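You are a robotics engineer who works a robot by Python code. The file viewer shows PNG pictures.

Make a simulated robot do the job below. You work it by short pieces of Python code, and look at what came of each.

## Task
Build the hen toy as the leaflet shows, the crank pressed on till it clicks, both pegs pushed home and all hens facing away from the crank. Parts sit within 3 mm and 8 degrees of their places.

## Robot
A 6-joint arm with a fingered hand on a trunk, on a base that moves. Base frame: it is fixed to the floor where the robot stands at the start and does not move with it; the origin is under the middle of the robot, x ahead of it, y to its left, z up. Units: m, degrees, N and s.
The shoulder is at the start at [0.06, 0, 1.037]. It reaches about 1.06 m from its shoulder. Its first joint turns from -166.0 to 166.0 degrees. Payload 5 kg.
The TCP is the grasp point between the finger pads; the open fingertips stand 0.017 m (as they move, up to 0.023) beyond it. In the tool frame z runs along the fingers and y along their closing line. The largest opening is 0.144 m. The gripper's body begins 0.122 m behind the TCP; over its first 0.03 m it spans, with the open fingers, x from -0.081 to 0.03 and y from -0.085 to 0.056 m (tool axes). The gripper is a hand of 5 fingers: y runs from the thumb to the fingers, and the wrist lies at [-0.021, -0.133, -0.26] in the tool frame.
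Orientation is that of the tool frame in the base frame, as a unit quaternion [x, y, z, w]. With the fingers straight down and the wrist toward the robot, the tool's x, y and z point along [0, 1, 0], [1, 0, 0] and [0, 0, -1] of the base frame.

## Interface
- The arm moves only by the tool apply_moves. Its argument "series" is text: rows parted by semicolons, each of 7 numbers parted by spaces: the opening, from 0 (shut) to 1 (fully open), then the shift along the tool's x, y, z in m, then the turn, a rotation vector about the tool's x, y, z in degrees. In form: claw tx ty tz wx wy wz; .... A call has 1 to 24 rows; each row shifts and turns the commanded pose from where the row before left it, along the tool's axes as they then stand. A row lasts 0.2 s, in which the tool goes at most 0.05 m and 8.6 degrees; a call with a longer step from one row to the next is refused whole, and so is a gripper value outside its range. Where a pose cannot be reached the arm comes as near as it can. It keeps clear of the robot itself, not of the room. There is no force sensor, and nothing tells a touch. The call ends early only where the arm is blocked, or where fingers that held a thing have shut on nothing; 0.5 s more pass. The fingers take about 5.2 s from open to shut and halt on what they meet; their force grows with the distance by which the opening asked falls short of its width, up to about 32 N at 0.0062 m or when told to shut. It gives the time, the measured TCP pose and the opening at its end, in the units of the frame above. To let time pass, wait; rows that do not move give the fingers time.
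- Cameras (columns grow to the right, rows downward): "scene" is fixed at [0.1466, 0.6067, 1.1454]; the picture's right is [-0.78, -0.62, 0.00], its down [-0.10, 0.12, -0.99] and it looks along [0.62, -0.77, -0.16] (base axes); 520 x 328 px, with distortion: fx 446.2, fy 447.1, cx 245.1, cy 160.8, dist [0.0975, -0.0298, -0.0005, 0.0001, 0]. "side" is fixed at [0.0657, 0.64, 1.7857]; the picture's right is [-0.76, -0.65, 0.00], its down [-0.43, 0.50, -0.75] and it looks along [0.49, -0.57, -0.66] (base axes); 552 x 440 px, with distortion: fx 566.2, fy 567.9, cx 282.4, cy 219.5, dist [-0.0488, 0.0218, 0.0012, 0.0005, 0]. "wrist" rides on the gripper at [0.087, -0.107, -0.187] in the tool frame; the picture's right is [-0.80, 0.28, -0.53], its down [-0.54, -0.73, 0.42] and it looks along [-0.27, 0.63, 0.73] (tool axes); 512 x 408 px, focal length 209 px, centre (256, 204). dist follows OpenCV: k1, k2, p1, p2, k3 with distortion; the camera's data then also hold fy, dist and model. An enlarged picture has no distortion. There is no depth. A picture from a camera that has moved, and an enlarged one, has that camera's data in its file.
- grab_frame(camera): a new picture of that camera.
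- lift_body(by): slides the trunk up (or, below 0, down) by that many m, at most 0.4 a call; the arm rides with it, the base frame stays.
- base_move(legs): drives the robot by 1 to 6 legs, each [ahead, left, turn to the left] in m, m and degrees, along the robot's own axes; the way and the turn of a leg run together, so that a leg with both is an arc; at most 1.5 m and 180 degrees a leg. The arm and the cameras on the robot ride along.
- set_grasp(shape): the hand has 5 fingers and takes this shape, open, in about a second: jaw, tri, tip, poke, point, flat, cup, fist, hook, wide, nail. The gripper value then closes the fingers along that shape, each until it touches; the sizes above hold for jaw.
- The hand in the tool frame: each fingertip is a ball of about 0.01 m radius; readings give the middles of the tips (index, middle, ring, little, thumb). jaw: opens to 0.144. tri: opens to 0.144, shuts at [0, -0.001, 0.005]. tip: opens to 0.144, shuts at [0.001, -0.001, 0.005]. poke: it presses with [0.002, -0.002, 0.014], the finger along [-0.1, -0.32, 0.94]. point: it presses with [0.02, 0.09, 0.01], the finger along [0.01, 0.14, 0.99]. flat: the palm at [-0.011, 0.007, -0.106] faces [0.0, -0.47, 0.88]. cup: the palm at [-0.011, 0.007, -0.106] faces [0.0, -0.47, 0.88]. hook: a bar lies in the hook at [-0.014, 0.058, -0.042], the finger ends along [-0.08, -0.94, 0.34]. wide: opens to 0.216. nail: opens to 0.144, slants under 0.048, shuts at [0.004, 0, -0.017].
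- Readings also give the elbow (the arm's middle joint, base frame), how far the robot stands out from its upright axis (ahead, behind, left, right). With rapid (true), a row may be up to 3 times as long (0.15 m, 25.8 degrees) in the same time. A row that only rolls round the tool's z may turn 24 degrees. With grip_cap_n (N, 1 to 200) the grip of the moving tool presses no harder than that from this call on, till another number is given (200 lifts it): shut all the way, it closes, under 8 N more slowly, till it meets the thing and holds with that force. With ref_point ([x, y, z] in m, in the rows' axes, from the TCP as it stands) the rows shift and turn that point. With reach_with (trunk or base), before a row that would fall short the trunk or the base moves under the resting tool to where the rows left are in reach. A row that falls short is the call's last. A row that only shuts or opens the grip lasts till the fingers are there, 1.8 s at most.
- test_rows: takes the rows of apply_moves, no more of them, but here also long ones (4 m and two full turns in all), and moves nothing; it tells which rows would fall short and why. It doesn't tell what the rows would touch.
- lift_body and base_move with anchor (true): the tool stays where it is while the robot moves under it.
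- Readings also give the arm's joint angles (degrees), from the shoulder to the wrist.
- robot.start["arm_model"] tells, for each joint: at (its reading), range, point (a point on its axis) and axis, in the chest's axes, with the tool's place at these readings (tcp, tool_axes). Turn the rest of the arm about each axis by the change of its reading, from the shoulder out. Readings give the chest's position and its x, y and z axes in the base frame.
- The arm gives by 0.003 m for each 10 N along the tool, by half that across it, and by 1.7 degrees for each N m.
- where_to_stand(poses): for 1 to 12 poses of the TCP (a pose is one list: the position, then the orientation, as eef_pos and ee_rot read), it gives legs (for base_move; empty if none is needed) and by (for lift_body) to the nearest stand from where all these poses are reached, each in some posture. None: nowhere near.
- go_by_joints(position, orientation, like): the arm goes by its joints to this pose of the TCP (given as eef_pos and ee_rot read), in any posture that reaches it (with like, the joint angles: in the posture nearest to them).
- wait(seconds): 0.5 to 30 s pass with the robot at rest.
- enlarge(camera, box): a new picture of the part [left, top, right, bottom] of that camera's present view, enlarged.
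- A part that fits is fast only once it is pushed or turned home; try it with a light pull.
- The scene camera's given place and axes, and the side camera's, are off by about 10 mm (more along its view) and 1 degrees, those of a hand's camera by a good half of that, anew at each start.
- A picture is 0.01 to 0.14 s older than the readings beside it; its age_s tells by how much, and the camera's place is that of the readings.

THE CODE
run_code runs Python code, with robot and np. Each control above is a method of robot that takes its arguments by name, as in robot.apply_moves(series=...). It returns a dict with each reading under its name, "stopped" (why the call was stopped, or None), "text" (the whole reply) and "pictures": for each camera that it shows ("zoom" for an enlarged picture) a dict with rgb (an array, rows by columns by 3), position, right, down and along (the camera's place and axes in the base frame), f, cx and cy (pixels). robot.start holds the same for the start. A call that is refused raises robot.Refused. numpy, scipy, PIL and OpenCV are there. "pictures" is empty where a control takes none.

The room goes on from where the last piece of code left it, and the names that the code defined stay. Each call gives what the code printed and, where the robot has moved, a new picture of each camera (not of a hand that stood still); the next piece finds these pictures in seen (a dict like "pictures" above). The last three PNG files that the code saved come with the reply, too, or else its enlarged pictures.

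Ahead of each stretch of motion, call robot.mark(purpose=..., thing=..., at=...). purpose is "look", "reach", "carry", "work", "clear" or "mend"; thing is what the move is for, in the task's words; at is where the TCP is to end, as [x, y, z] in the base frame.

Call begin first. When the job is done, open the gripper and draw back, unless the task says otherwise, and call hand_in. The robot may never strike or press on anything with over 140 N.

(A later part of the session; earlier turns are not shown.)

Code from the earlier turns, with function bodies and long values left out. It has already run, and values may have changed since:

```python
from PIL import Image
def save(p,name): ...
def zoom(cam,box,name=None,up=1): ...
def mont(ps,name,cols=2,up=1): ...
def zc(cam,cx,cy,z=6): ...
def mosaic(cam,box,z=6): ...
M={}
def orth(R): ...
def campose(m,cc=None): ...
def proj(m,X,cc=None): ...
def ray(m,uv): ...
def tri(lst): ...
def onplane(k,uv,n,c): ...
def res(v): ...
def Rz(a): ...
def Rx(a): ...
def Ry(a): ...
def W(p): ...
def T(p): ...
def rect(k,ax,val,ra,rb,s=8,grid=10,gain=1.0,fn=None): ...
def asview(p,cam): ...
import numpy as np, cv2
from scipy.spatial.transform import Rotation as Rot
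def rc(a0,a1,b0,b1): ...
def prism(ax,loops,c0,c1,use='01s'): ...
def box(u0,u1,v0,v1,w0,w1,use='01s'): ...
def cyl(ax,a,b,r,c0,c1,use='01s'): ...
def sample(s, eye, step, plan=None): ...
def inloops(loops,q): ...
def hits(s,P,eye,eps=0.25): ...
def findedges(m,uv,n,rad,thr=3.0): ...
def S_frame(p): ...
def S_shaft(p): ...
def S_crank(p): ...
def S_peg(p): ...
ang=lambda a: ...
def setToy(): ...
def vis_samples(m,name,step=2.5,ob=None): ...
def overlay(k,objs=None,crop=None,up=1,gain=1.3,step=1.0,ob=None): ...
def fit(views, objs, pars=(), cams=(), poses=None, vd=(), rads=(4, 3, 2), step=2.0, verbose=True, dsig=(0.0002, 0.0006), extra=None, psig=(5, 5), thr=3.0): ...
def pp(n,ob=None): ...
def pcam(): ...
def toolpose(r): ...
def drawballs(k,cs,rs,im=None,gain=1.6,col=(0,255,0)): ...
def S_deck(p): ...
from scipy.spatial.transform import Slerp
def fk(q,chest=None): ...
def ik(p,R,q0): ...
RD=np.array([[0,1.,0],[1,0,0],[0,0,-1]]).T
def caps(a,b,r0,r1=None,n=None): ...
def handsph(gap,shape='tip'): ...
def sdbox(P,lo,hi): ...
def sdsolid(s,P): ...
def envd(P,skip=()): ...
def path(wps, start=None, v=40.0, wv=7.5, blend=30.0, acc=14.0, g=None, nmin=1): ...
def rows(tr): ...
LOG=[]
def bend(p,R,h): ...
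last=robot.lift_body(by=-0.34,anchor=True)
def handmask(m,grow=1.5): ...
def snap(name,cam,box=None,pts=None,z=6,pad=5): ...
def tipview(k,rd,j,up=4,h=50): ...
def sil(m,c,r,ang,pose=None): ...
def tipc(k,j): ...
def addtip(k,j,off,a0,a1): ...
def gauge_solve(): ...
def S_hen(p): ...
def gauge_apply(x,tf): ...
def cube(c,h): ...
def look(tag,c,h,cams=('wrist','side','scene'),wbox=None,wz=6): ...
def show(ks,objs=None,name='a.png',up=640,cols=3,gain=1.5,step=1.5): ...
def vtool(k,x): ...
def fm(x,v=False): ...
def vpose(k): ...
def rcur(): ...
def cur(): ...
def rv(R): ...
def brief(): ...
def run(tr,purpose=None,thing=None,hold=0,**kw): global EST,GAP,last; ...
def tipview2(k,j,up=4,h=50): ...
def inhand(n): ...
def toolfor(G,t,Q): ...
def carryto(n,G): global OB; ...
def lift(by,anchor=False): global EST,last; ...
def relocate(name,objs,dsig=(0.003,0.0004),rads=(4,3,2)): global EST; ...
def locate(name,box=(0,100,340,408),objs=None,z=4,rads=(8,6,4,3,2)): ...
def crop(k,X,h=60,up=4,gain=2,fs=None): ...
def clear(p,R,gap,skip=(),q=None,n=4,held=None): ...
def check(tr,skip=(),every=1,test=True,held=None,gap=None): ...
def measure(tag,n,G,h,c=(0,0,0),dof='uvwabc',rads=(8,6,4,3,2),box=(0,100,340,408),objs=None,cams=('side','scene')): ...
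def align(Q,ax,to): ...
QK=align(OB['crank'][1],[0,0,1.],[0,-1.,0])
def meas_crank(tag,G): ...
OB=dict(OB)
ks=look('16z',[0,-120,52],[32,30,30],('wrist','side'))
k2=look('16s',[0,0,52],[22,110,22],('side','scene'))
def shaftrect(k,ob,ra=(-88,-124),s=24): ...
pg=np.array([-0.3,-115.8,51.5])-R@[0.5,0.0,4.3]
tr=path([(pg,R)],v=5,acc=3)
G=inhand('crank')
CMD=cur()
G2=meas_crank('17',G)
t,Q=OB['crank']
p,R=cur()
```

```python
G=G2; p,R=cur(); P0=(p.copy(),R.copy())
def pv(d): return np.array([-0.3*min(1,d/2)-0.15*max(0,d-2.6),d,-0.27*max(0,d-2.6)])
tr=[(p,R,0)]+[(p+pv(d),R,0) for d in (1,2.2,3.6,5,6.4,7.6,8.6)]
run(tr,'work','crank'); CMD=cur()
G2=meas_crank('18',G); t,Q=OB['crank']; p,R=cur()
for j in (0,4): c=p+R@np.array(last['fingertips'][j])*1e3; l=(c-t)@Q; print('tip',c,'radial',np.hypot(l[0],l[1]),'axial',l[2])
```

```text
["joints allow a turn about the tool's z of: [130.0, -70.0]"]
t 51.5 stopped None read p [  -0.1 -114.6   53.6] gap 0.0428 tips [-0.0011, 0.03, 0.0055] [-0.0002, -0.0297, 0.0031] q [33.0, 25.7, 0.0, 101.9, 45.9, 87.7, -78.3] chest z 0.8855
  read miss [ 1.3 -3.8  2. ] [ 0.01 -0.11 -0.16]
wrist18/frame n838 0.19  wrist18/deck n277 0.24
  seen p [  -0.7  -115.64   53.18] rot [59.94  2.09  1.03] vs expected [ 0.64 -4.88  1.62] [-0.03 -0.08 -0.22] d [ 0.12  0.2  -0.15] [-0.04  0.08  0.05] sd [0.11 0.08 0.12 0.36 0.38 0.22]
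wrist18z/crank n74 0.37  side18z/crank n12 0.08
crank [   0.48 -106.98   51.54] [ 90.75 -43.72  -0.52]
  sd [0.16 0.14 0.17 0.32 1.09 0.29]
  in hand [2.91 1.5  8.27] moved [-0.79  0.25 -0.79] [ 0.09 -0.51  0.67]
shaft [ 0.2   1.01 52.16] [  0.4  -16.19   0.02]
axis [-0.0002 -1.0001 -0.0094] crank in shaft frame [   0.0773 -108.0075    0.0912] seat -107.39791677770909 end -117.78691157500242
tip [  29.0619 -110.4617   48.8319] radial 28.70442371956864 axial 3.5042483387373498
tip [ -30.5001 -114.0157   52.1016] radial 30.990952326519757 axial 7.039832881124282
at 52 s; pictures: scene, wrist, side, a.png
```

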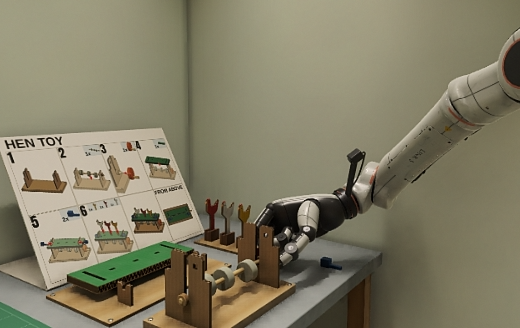

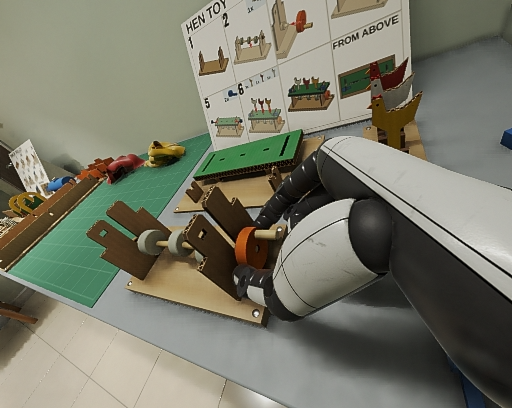

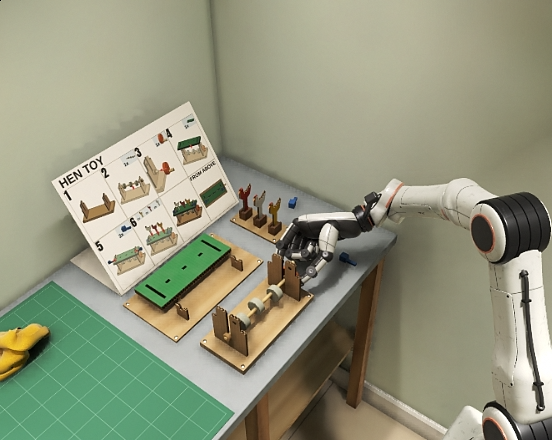

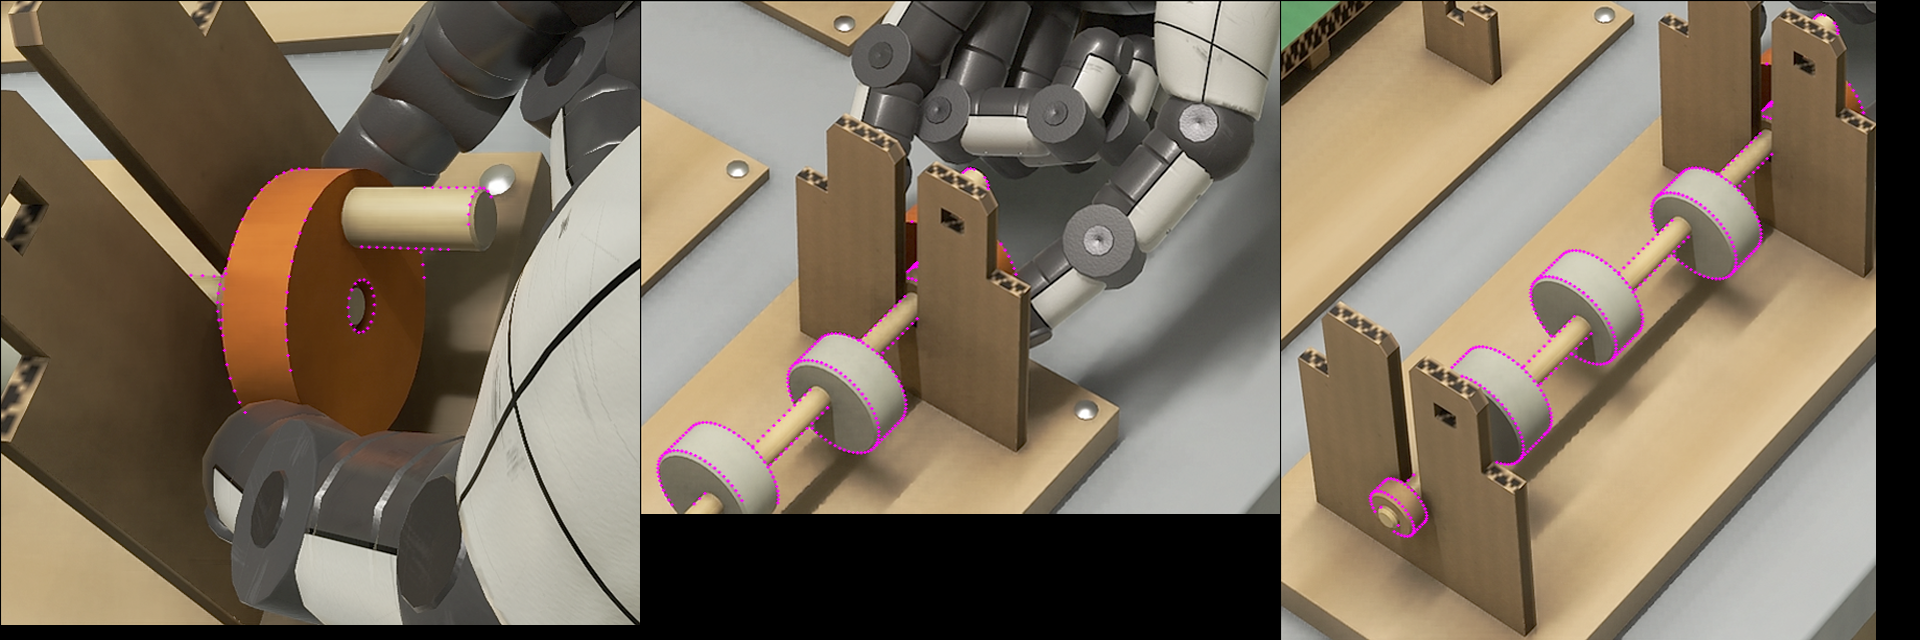

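```python
EST=CMD; p,R=P0
tr=[(CMD[0],R,0)]+[(p+pv(d),R,0) for d in (7,4.8,2.6)]+[(p+[-0.3,d,0],R,0) for d in (1.0,-0.2,-0.9)]
run(tr,'work','crank'); CMD=cur()
G2=meas_crank('19',G)
```

```text
["joints allow a turn about the tool's z of: [130.0, -70.0]"]
t 52.9 stopped None read p [   0.7 -119.6   53.3] gap 0.0426 tips [0.0007, 0.0286, 0.0048] [0.0004, -0.0298, 0.0038] q [33.4, 26.2, 0.0, 101.2, 45.5, 88.1, -78.2] chest z 0.8866
  read miss [1.2 0.6 0.1] [ 0.12  0.08 -0.33]
wrist19/frame n856 0.20  wrist19/deck n272 0.22
  seen p [   0.18 -118.86   53.41] rot [59.98  2.19  1.07] vs expected [0.63 1.4  0.22] [ 0.01 -0.01 -0.14] d [ 0.87 -0.4   0.01] [-0.19 -0.01  0.12] sd [0.11 0.08 0.12 0.36 0.37 0.22]
wrist19z/crank n79 0.34  side19z/crank n18 0.17
crank [   0.52 -108.89   51.8 ] [ 90.3  -45.12   0.12]
  sd [0.14 0.12 0.15 0.3  0.99 0.28]
  in hand [3.59 0.71 9.41] moved [-0.11 -0.54  0.36] [-0.43 -0.93 -0.7 ]
shaft [-0.02 -0.98 51.62] [  0.03 -17.59   0.27]
axis [ 0.0058 -1.0001 -0.0036] crank in shaft frame [   0.084  -107.9266    0.2202] seat -107.39791677770909 end -117.78691157500242
at 53 s; pictures: scene, wrist, side, a.png
```

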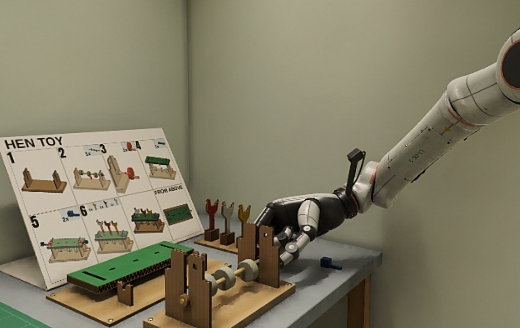

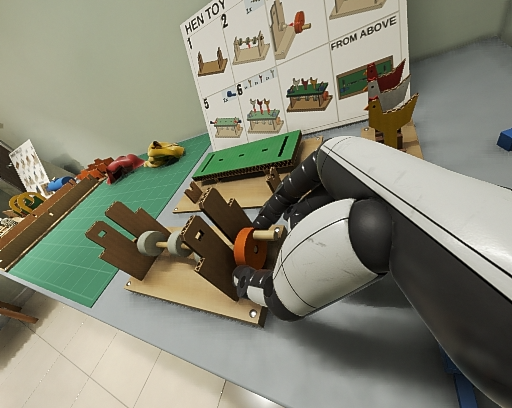

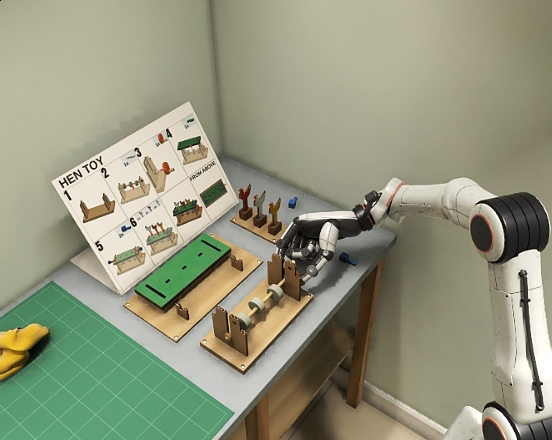

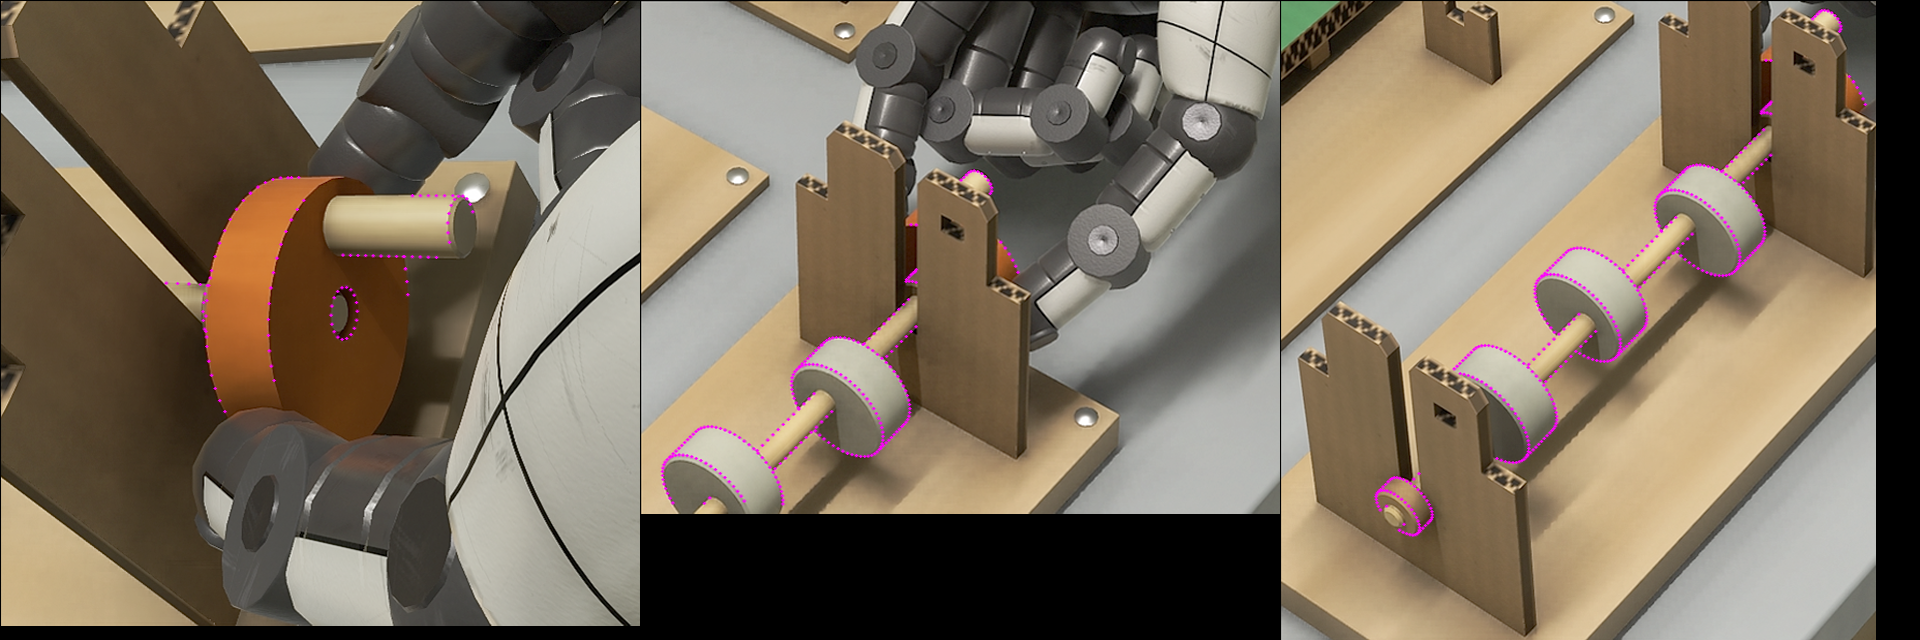

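```python
p,R=P0; pr=p+[-0.3,1.6,0]
run([(CMD[0],R,0),(pr,R,0),(pr,R,58)],'clear','crank')
p,R=cur(); sl=Slerp([0,1],Rot.from_matrix([R,RD]))
tr=path([(p+[0,-14,55],sl(0.12).as_matrix()),([45,-120,160],sl(0.55).as_matrix()),([150,-45,150],RD,95)],blend=[35,50],v=28,acc=8); check(tr)
```

```text
["joints allow a turn about the tool's z of: [130.0, -70.0]"]
t 54.7 stopped None read p [  -0.7 -117.5   53.4] gap 0.0566 tips [-0.0004, 0.0388, 0.0062] [0.0, -0.0407, 0.0055] q [33.2, 26.1, 0.0, 101.2, 45.4, 88.2, -78.3] chest z 0.8865
  read miss [-0.2  0.2  0.2] [-0.06 -0.04 -0.12]
0 | [  -0. -118.   53.] | 58 | [ 33.  26. 101.  45.  88. -78.] |  | 4.8 crank/itip | 7.7 frame/itip | 18.9 shaft/itip
1 | [  -0. -119.   57.] | 59 | [ 33.  26. 101.  45.  88. -78.] |  | 5.2 crank/itip | 8.8 frame/itip | 19.4 shaft/itip
2 | [  -0. -122.   68.] | 60 | [ 33.  24. 101.  44.  88. -76.] |  | 8.3 crank/itip | 11.6 frame/itip | 23.1 shaft/itip
3 | [   0. -126.   86.] | 63 | [ 33.  22. 100.  42.  87. -74.] |  | 15.9 frame/itip | 19 crank/itip | 34.5 shaft/itip
4 | [   6. -128.  109.] | 67 | [ 32.  19.  97.  39.  85. -70.] |  | 22.5 frame/ttip | 34.9 crank/ttip | 42.1 wallR/arm
5 | [  15. -128.  125.] | 69 | [ 30.  16.  95.  36.  81. -65.] |  | 21.5 frame/ttip | 44.8 crank/ttip | 60.9 shaft/ttip
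6 | [  27. -125.  139.] | 72 | [ 27.  14.  93.  32.  76. -60.] |  | 23 frame/ttip | 54.6 crank/ttip | 70 shaft/ttip
7 | [  40. -119.  149.] | 75 | [ 23.  13.  91.  27.  71. -55.] |  | 25.7 frame/ttip | 62.8 crank/ttip | 77.4 shaft/ttip
8 | [  58. -110.  157.] | 79 | [ 19.  12.  88.  21.  67. -48.] |  | 26.4 frame/ttip | 69.6 crank/ttip | 83.8 shaft/ttip
9 | [ 80. -95. 157.] | 83 | [ 14.  13.  85.  14.  62. -41.] |  | 23.3 frame/ttip | 74.2 crank/ttip | 87.1 shaft/ttip
10 | [102. -79. 155.] | 86 | [  9.  15.  83.   7.  59. -34.] |  | 28.4 frame/ttip | 82.6 crank/ttip | 88.8 shaft/ttip
11 | [122. -65. 153.] | 90 | [  5.  17.  79.  -1.  57. -28.] |  | 44.2 frame/ttip | 94.9 crank/ttip | 95.1 shaft/ttip
12 | [137. -54. 151.] | 93 | [  2.  19.  77.  -7.  57. -23.] |  | 58.7 frame/ttip | 102.2 shaft/ttip | 103.4 deck/itip
13 | [147. -47. 150.] | 94 | [  0.  20.  75. -11.  57. -20.] |  | 67.9 frame/ttip | 102.5 deck/itip | 107.1 shaft/ttip
14 | [150. -45. 150.] | 95 | [ -0.  21.  74. -13.  57. -19.] |  | 71.4 frame/ttip | 102.2 deck/itip | 108.1 shaft/ttip
every row is in reach
at 55 s; pictures: scene, wrist, side
```

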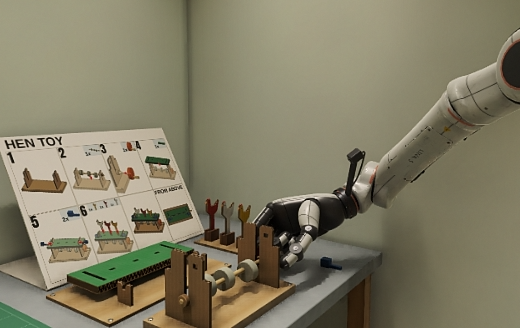

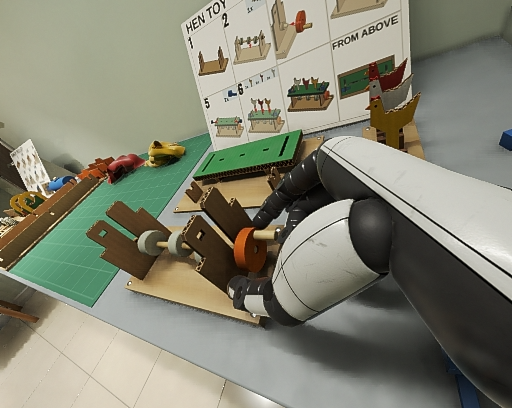

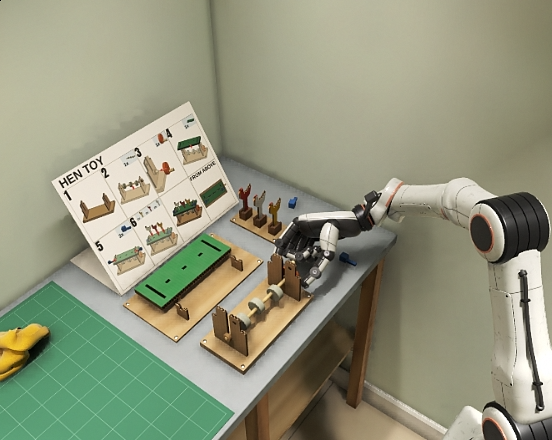

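```python
tr=path([(p+[0,-16,55],sl(0.12).as_matrix()),([48,-124,165],sl(0.5).as_matrix()),([130,-65,160],sl(0.85).as_matrix()),([205,-12,105],RD,112)],blend=[35,50,50],v=28,acc=8)
run(tr,'reach','deck')
last=robot.set_grasp(shape='tri'); GAP=144.; print(last['fingertips'],last['finger_gap'])
OB=dict(OB); locate('wrist20',objs=['frame','deck'])
k2=look('20s',[0,-10,52],[25,125,25],('side','scene')); fit(k2,['shaft'],poses=dict(shaft='uvwabc'),rads=(6,4,2)); pp('shaft'); show(['wrist20']+k2,['deck','shaft','crank'])
```

```text
["joints allow a turn about the tool's z of: [70.0, -50.0]"]
t 58.8 stopped None read p [206.2 -12.3 105.5] gap 0.114 tips [-0.0002, 0.0645, 0.0064] [-0.0001, -0.067, 0.0047] q [-3.5, 31.0, 0.0, 64.8, -14.4, 55.0, -14.5] chest z 0.8865
  read miss [ 1.2 -0.3  0.5] [ 0.24 -0.09 -0.06]
[[0.012, 0.0809, 0.0045], [-0.0135, 0.0719, 0.0061], [-0.0347, -0.0097, -0.0793], [-0.0517, -0.0123, -0.0878], [0.0005, -0.0834, 0.003]] 0.1373
wrist20/frame n179 0.18  wrist20/deck n116 0.10
  seen p [205.23 -12.16 105.81] rot [ 0.27 -0.12 -0.09] vs expected [ 0.23 -0.16  0.81] [ 0.27 -0.12 -0.09] d [-1.17 -0.2  -0.38] [-0.04  0.02  0.04] sd [0.46 0.21 0.2  0.72 1.58 0.27]
side20s/shaft n364 0.21  scene20s/shaft n299 0.18
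shaft [-0.12  0.1  51.58] [  0.01 -15.94   0.2 ]
at 60 s; pictures: scene, wrist, side, a.png
```

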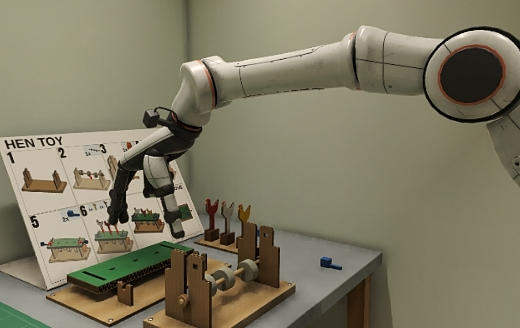

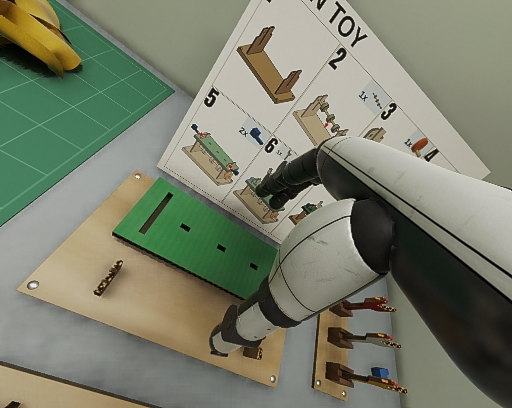

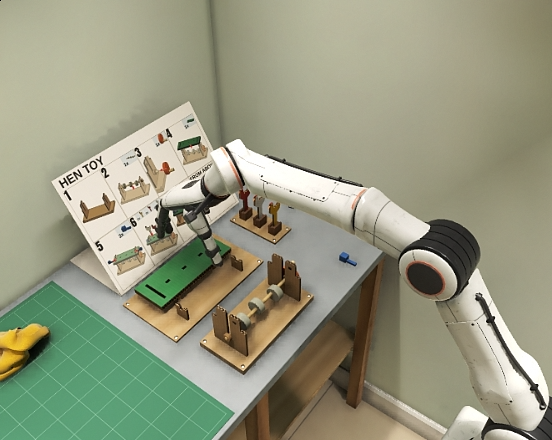

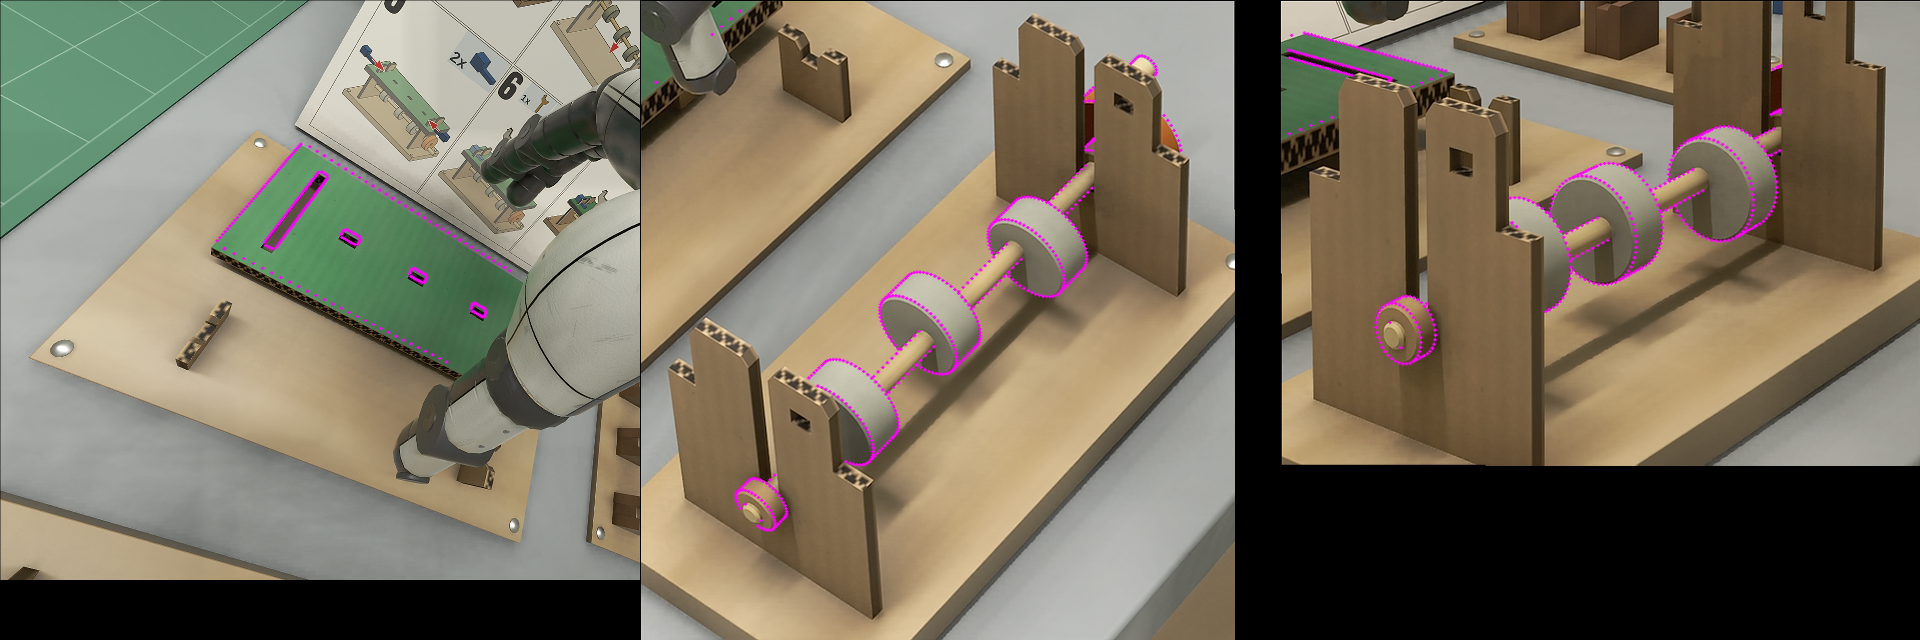

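```python
a=overlay('wrist20',['deck','frame'],up=900)
relocate('wrist20',['frame','deck'],rads=(16,12,8,5,3,2))
k2=look('20d',OB['deck'][0],[48,120,10],('side','scene')); fit(k2,['deck'],poses=dict(deck='uvwabc'),rads=(8,4,2)); pp('deck')
mont([a,overlay('wrist20',['deck','frame'],up=900)],'b.png')
```

```text
wrist20/frame n180 0.18  wrist20/deck n116 0.10
  seen p [205.23 -12.16 105.81] rot [ 0.27 -0.11 -0.09] vs expected [ 0. -0. -0.] [0. 0. 0.] d [-1.16 -0.2  -0.38] [-0.04  0.02  0.04] sd [0.46 0.21 0.2  0.72 1.58 0.27]
side20d/deck n264 0.11  scene20d/deck n332 0.09
deck [221.61  -0.01  33.54] [ 0.02  0.02 -0.12]
at 60 s; pictures: b.png
```

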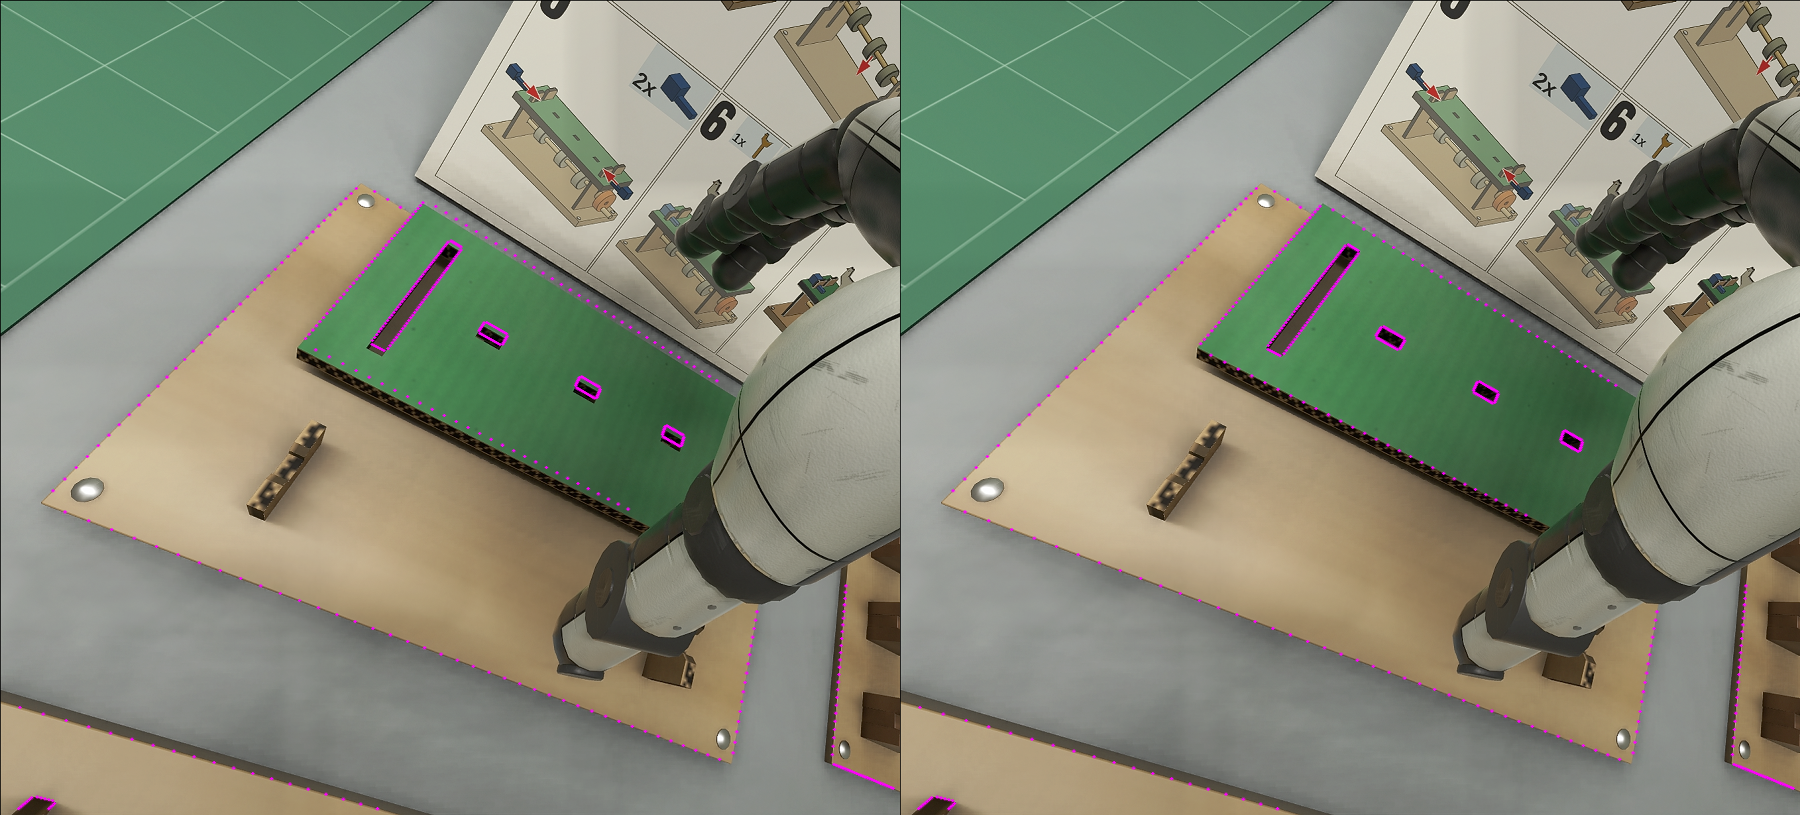

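```python
def diffim(k0,k1):
    a,b=M[k0],M[k1]; A=np.array([[1,0,a['cx']-b['cx']],[0,1,a['cy']-b['cy']]]); w=cv2.warpAffine(b['rgb'],A,a['rgb'].shape[1::-1])
    g0=cv2.cvtColor(a['rgb'],cv2.COLOR_RGB2GRAY);g1=cv2.cvtColor(w,cv2.COLOR_RGB2GRAY); return np.dstack([g0,g1,g1])
snap('side20a','side',[115,170,375,385]); Image.fromarray(diffim('side0','side20a')).resize((1100,912)).save('b.png')
for k in ['wrist19','wrist12','wrist7']:
    ob=M[k]['OB']; sv=ob['deck']; ob['deck']=(np.array([224.5,0,33.5]),np.eye(3)); fit([k],['deck'],poses=dict(deck='uvc'),rads=(6,3,2),verbose=False); print(k,end=' '); pp('deck',ob); ob['deck']=sv
print(LOG[-1])
```

```text
wrist19 deck [221.78   0.01  33.5 ] [ 0.   0.  -0.1]
wrist12 deck [221.56  -0.02  33.5 ] [ 0.    0.   -0.09]
wrist7 deck [221.7  -0.   33.5] [ 0.    0.   -0.14]
time: 58.8
eef_pos: [0.8201, 0.0687, 0.9061]
ee_rot: [0.686, 0.728, 0.002, -0.001]
finger_gap: 0.114
shape: tip
fingertips: [[-0.0002, 0.0645, 0.0064], [-0.0116, -0.0048, -0.0666], [-0.0347, -0.0097, -0.0793], [-0.0517, -0.0123, -0.0878], [-0.0001, -0.067, 0.0047]]
joint angles: [-3.5, 31.0, 0.0, 64.8, -14.4, 55.0, -14.5]
elbow: [0.2753, 0.0128, 1.1684]
joints allow a turn about the tool's z of: [70.0, -50.0]
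trunk travel left (down, up): [-0.296, 0.294]
robot x, y, heading: [-0.0003, -0.0023, -0.0]
stands out: [0.9, 0.319, 0.319, 0.319]
chest position: [0.0012, 0.0004, 0.8865]
chest axes: [[1.0, 0.0, -0.0016], [0.0, 1.0, -0.0005], [0.0016, 0.0005, 1.0]]
at 60 s; pictures: b.png
```

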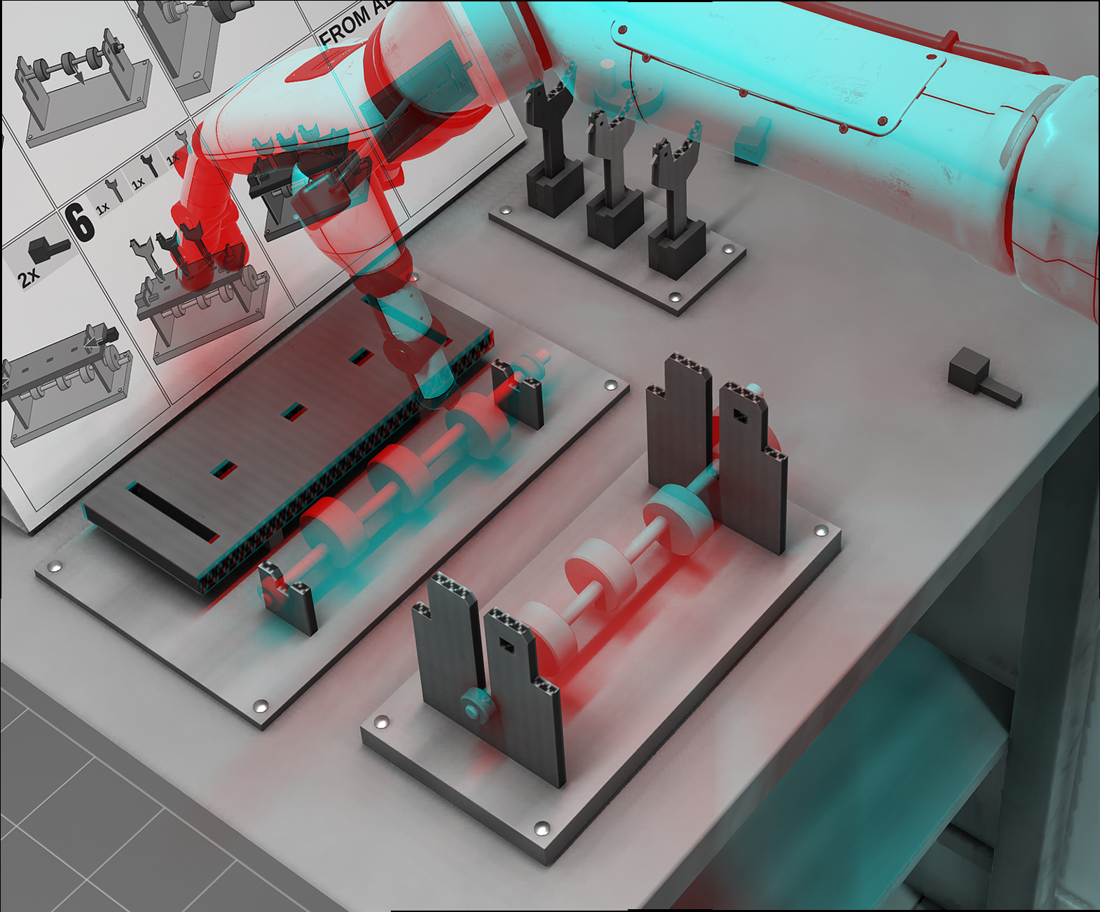

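```python
for k in M:
    if 'OB' in M[k] and M[k]['OB'] is not M['side0']['OB']: M[k]['OB']['deck']=OB['deck']
relocate('wrist20',['frame','deck'])
pd=OB['deck'][0]+[0.6,0,-6.8+4.6]
tr=path([(pd+[0,0,28],RD,106),(pd,RD,102)],blend=20,v=10,acc=4); check(tr,every=2)
run(tr,'reach','deck'); print(last['fingertips'])
locate('wrist21',objs=['frame','deck']); p,R=cur()
for j in (0,1,4): print(p+R@np.array(last['fingertips'][j])*1e3-OB['deck'][0])
```

```text
wrist20/frame n180 0.21  wrist20/deck n223 0.09
  seen p [205.2  -12.11 105.71] rot [ 0.24 -0.11 -0.09] vs expected [-0.03  0.06 -0.1 ] [-0.03  0.    0.  ] d [-1.2  -0.08 -0.51] [-0.06  0.02  0.04] sd [0.37 0.18 0.14 0.6  1.3  0.26]
0 | [205. -12. 106.] | 144 | [ -3.  31.  65. -14.  55. -14.] |  | 49.6 leaf/itip | 61.1 deck/itip | 86.4 frame/ttip
2 | [208. -10.  99.] | 138 | [ -4.  31.  65. -14.  54. -14.] |  | 46.5 leaf/itip | 54.6 deck/itip | 79.7 frame/ttip
4 | [214.  -6.  83.] | 125 | [ -4.  33.  65. -14.  52. -13.] |  | 39 deck/itip | 39.1 leaf/itip | 63.4 frame/ttip
6 | [219.  -2.  65.] | 111 | [ -4.  34.  66. -14.  50. -12.] |  | 23.1 deck/itip | 31.8 leaf/itip | 46.3 frame/ttip
8 | [222.  -0.  47.] | 104 | [ -5.  35.  67. -14.  48. -11.] |  | 10.3 deck/itip | 23.4 leaf/itip | 28.1 frame/ttip
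10 | [222.  -0.  33.] | 102 | [ -5.  35.  68. -13.  46. -10.] |  | 6.4 deck/ttip | 14.1 frame/ttip | 17.1 leaf/itip
11 | [222.  -0.  31.] | 102 | [ -5.  35.  68. -13.  46. -10.] |  | 6.3 deck/ttip | 12.1 frame/ttip | 16.2 leaf/itip
every row is in reach
["joints allow a turn about the tool's z of: [70.0, -60.0]"]
t 62.4 stopped None read p [223.6  -1.1  30.5] gap 0.1004 tips [0.0116, 0.0612, 0.0051] [0.0003, -0.062, 0.0037] q [-4.5, 35.5, 0.0, 68.1, -13.0, 45.8, -10.2] chest z 0.8865
  read miss [ 1.4 -1.  -0.9] [-0.16  0.   -0.06]
[[0.0116, 0.0612, 0.0051], [-0.012, 0.0607, 0.0065], [-0.0346, -0.0098, -0.0785], [-0.0517, -0.0123, -0.0878], [0.0003, -0.062, 0.0037]]
wrist21/frame n87 0.39  wrist21/deck n192 0.17
  seen p [221.92  -1.12  31.22] rot [-0.05 -0.01 -0.05] vs expected [-0.29 -1.11 -0.13] [-0.05 -0.01 -0.05] d [-0.53  0.82  0.33] [0.07 0.03 0.08] sd [0.25 0.17 0.13 0.64 1.23 0.65]
[61.5206 10.4325 -7.4226]
[ 60.9995 -13.1677  -8.8017]
[-61.6912  -0.7577  -6.0404]
at 62 s; pictures: scene, wrist, side, 754_zoom.png, 755_zoom.png, 756_zoom.png
```

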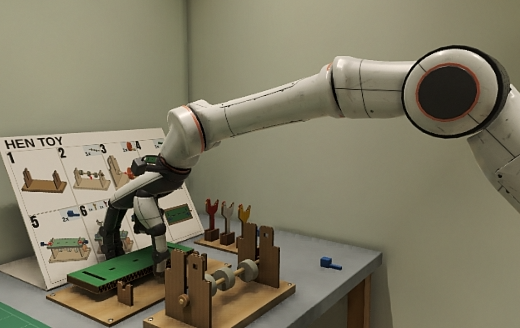

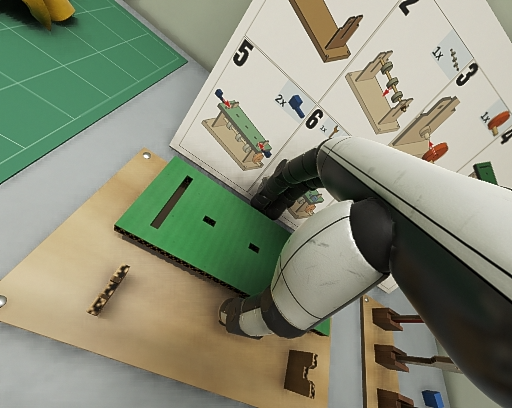

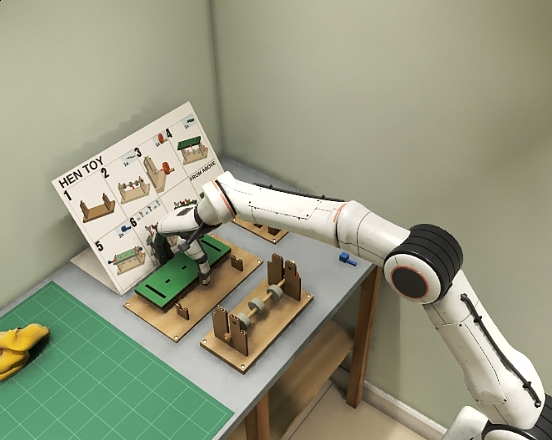

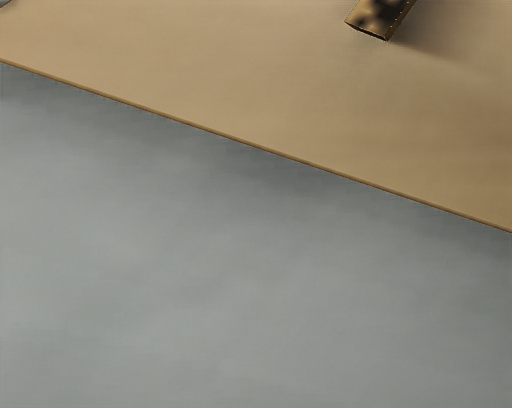

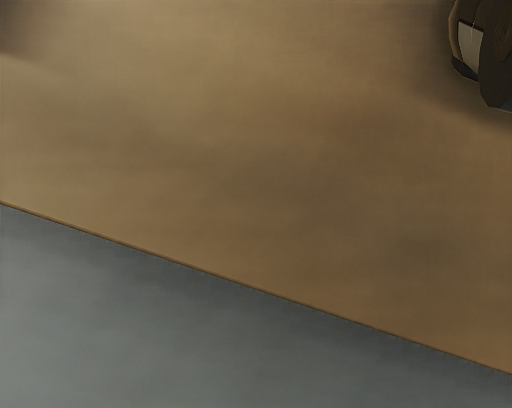

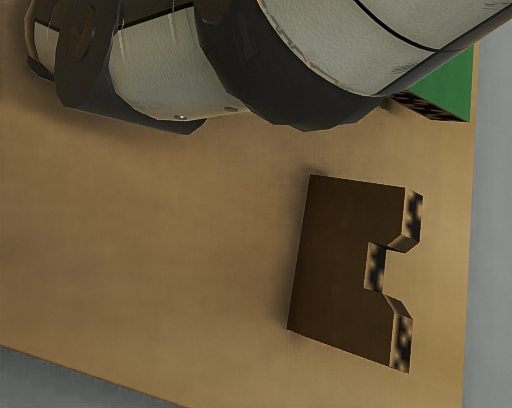

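```python
p,R=cur(); G=inhand('deck')
run([(p,R,102),(p,R,0)],'reach','deck',grip_cap_n=14); print(last['fingertips'])
STATIC=['frame','shaft']
ks,G=measure('22','deck',G,[48,120,10]); show(ks,['deck'])
p,R=cur(); pa,Ra=toolfor(G,[0,0,140],np.eye(3))
tr=path([(p+[0,0,50],R),(pa+[125,0,12],None),(pa+[0,0,12],Ra),(pa,Ra)],blend=[35,40,10],v=24,acc=6); check(tr,held=('deck',G),gap=86)
```

```text
["joints allow a turn about the tool's z of: [70.0, -60.0]"]
t 64.1 stopped None read p [223.7  -1.1  30.4] gap 0.0819 tips [0.0123, 0.0512, 0.0052] [-0.0001, -0.0531, 0.0037] q [-4.5, 35.5, 0.0, 68.2, -13.0, 45.7, -10.2] chest z 0.8865
  read miss [ 1.8  0.1 -0.8] [-0.04 -0.07 -0.01]
[[0.0123, 0.0512, 0.0052], [-0.0111, 0.0512, 0.0063], [-0.0345, -0.01, -0.0871], [-0.0514, -0.0103, -0.0946], [-0.0001, -0.0531, 0.0037]]
wrist22/frame n87 0.22
  seen p [222.21  -1.06  31.05] rot [-0.11 -0.03 -0.15] vs expected [ 0.3   0.06 -0.17] [-0.06 -0.02 -0.1 ] d [-0.29  1.37  0.13] [-0.01  0.03 -0.01] sd [0.36 0.4  0.28 1.41 1.66 0.64]
wrist22z/deck n200 0.25  side22z/deck n294 0.17  scene22z/deck n273 0.12
deck [221.48  -0.02  33.56] [0.02 0.06 0.08]
  sd [0.05 0.02 0.03 0.02 0.06 0.03]
  in hand [ 1.03 -0.73 -2.51] moved [-0.07 -0.42 -0.18] [ 0.06  0.05 -0.31]
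0 | [222.  -1.  31.] | 0 | [ -5.  35.  69. -13.  45. -10.] |  | 11.3 frame/itip | 16.8 table/itip | 23 leaf/itip
1 | [222.  -1.  34.] | 0 | [ -5.  35.  68. -13.  46. -10.] |  | 14.6 frame/itip | 20.1 table/itip | 24.7 leaf/itip
2 | [222.  -1.  43.] | 0 | [ -5.  35.  67. -14.  47. -10.] |  | 19.3 frame/HELD | 28.7 table/itip | 28.9 leaf/itip
3 | [221.  -1.  57.] | 0 | [ -5.  35.  66. -14.  49. -11.] |  | 19.8 frame/HELD | 36.5 leaf/itip | 42.6 table/itip
4 | [216.  -1.  75.] | 0 | [ -5.  33.  66. -15.  51. -12.] |  | 28.5 frame/HELD | 50.3 leaf/itip | 61.1 table/itip
5 | [203.  -1.  94.] | 0 | [ -5.  31.  67. -15.  53. -12.] |  | 43.5 frame/HELD | 70.7 leaf/itip | 79.3 table/itip
6 | [185.  -1. 107.] | 0 | [ -5.  27.  71. -15.  53. -12.] |  | 57.3 frame/HELD | 93.1 leaf/itip | 93.1 table/itip
7 | [167.  -1. 120.] | 0 | [ -5.  24.  74. -15.  53. -12.] |  | 70.4 frame/HELD | 99.7 shaft/ttip | 106.2 table/itip
8 | [148.  -1. 133.] | 0 | [ -5.  20.  77. -16.  53. -12.] |  | 68.5 frame/HELD | 92.2 shaft/ttip | 101.5 crank/HELD
9 | [127.  -1. 143.] | 0 | [ -5.  16.  81. -16.  53. -12.] |  | 54 frame/HELD | 85 shaft/ttip | 91.6 crank/HELD
10 | [105.  -1. 148.] | 0 | [ -5.  13.  85. -16.  53. -12.] |  | 36.5 frame/HELD | 77.8 shaft/ttip | 81.4 crank/HELD
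11 | [ 83.  -1. 149.] | 0 | [ -5.   9.  89. -15.  52. -11.] |  | 20.6 frame/HELD | 71.2 shaft/ttip | 71.6 crank/HELD
12 | [ 60.  -1. 149.] | 0 | [ -5.   5.  94. -15.  51. -11.] |  | 18 frame/HELD | 65 crank/HELD | 65.5 shaft/HELD
13 | [ 38.  -1. 149.] | 0 | [ -5.   2.  98. -15.  51. -11.] |  | 18 frame/HELD | 63.8 crank/HELD | 64.1 shaft/HELD
14 | [ 18.  -1. 149.] | 0 | [ -5.  -2. 101. -15.  50. -10.] |  | 18 frame/HELD | 63.8 crank/HELD | 65.3 shaft/HELD
15 | [  5.  -1. 148.] | 0 | [ -5.  -4. 104. -15.  50. -10.] |  | 16.6 frame/HELD | 62.4 crank/HELD | 62.5 shaft/HELD
16 | [  1.  -1. 141.] | 0 | [ -5.  -4. 105. -15.  49. -10.] |  | 9.3 frame/HELD | 55.1 crank/HELD | 55.2 shaft/HELD
17 | [  1.  -1. 137.] | 0 | [ -5.  -4. 106. -15.  48. -10.] |  | 6 frame/HELD | 51.8 crank/HELD | 51.9 shaft/HELD
every row is in reach
at 64 s; pictures: scene, wrist, side, a.png
```

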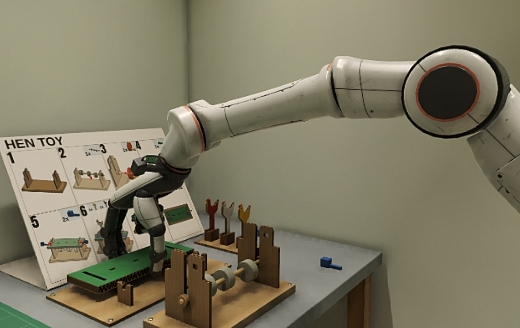

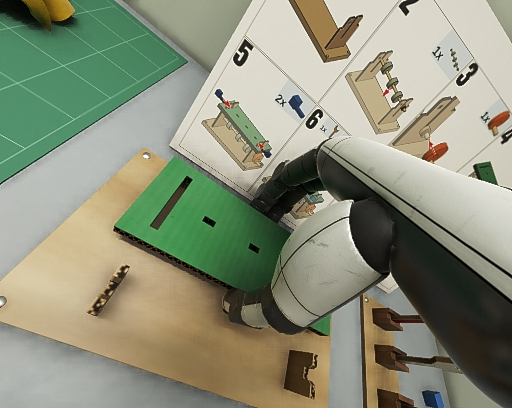

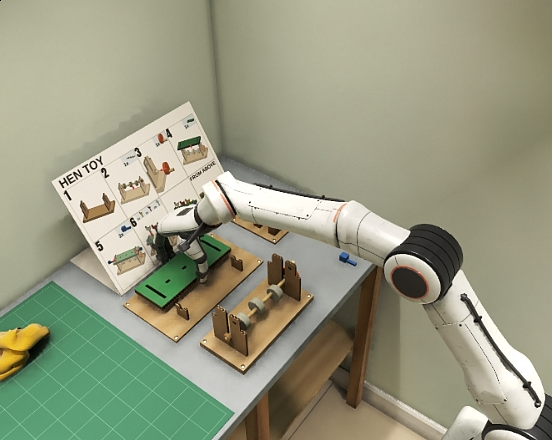

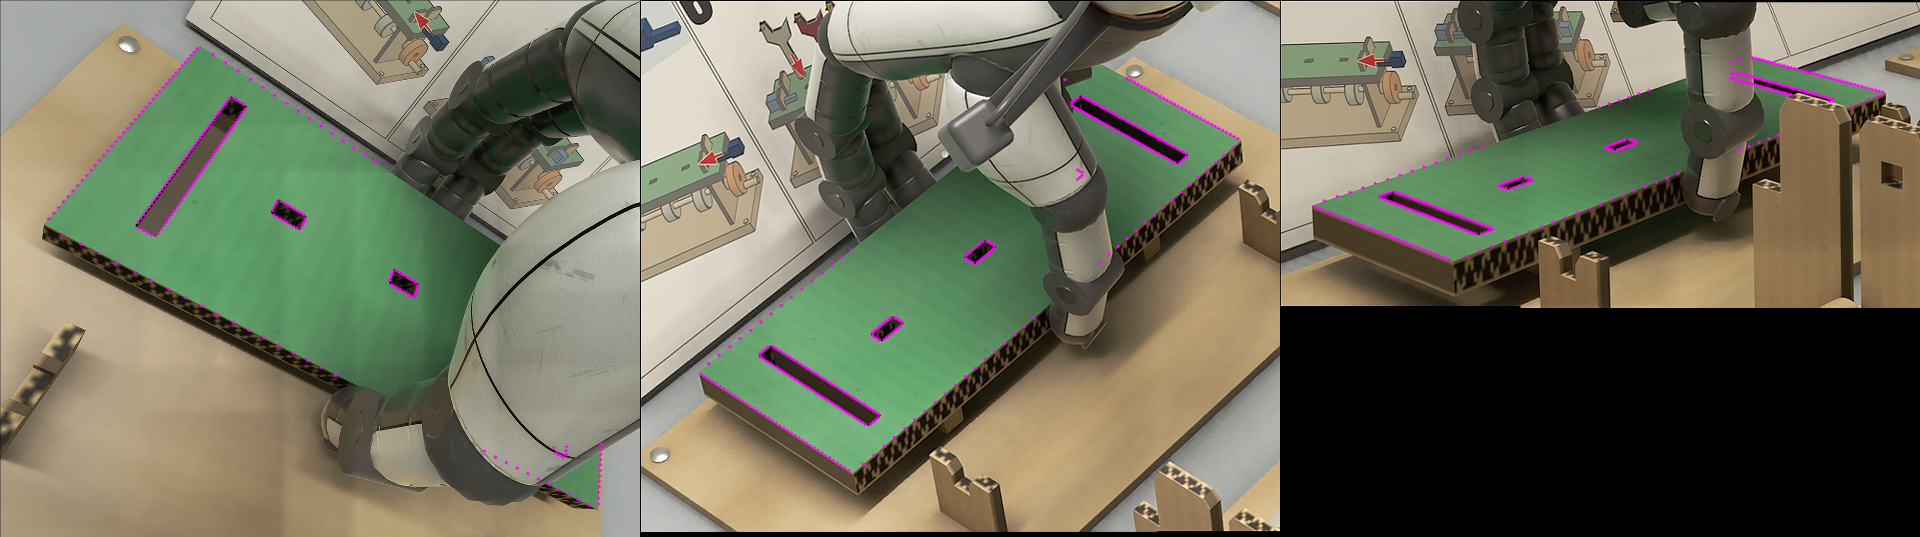

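```python
run(tr,'carry','deck')
ks,G=measure('23','deck',G,[48,120,16]); show(ks,['deck','frame'])
```

```text
["joints allow a turn about the tool's z of: [120.0, -110.0]"]
t 67.9 stopped None read p [  1.2  -0.5 136.8] gap 0.0814 tips [0.0134, 0.0514, 0.0062] [-0.0001, -0.0531, 0.0037] q [-5.1, -4.1, 0.0, 105.6, -14.2, 48.3, -10.1] chest z 0.8865
  read miss [ 0.5  0.5 -0.7] [-0.12  0.02  0.18]
wrist23/frame n336 0.13
  seen p [  0.37  -1.48 136.64] rot [-0.08 -0.04 -0.05] vs expected [-0.36 -0.44 -0.86] [0.05 0.05 0.18] d [-0.76 -0.5   0.78] [-0.01 -0.02  0.1 ] sd [0.21 0.16 0.24 0.62 0.72 0.42]
wrist23z/deck n194 0.31  side23z/deck n228 0.20  scene23z/deck n240 0.11
deck [ -0.48  -0.34 139.31] [0.1  0.02 0.3 ]
  sd [0.05 0.02 0.03 0.02 0.05 0.03]
  in hand [ 1.14 -0.85 -2.67] moved [ 0.1  -0.11 -0.17] [-0.03  0.06 -0.12]
at 68 s; pictures: scene, wrist, side, a.png
```

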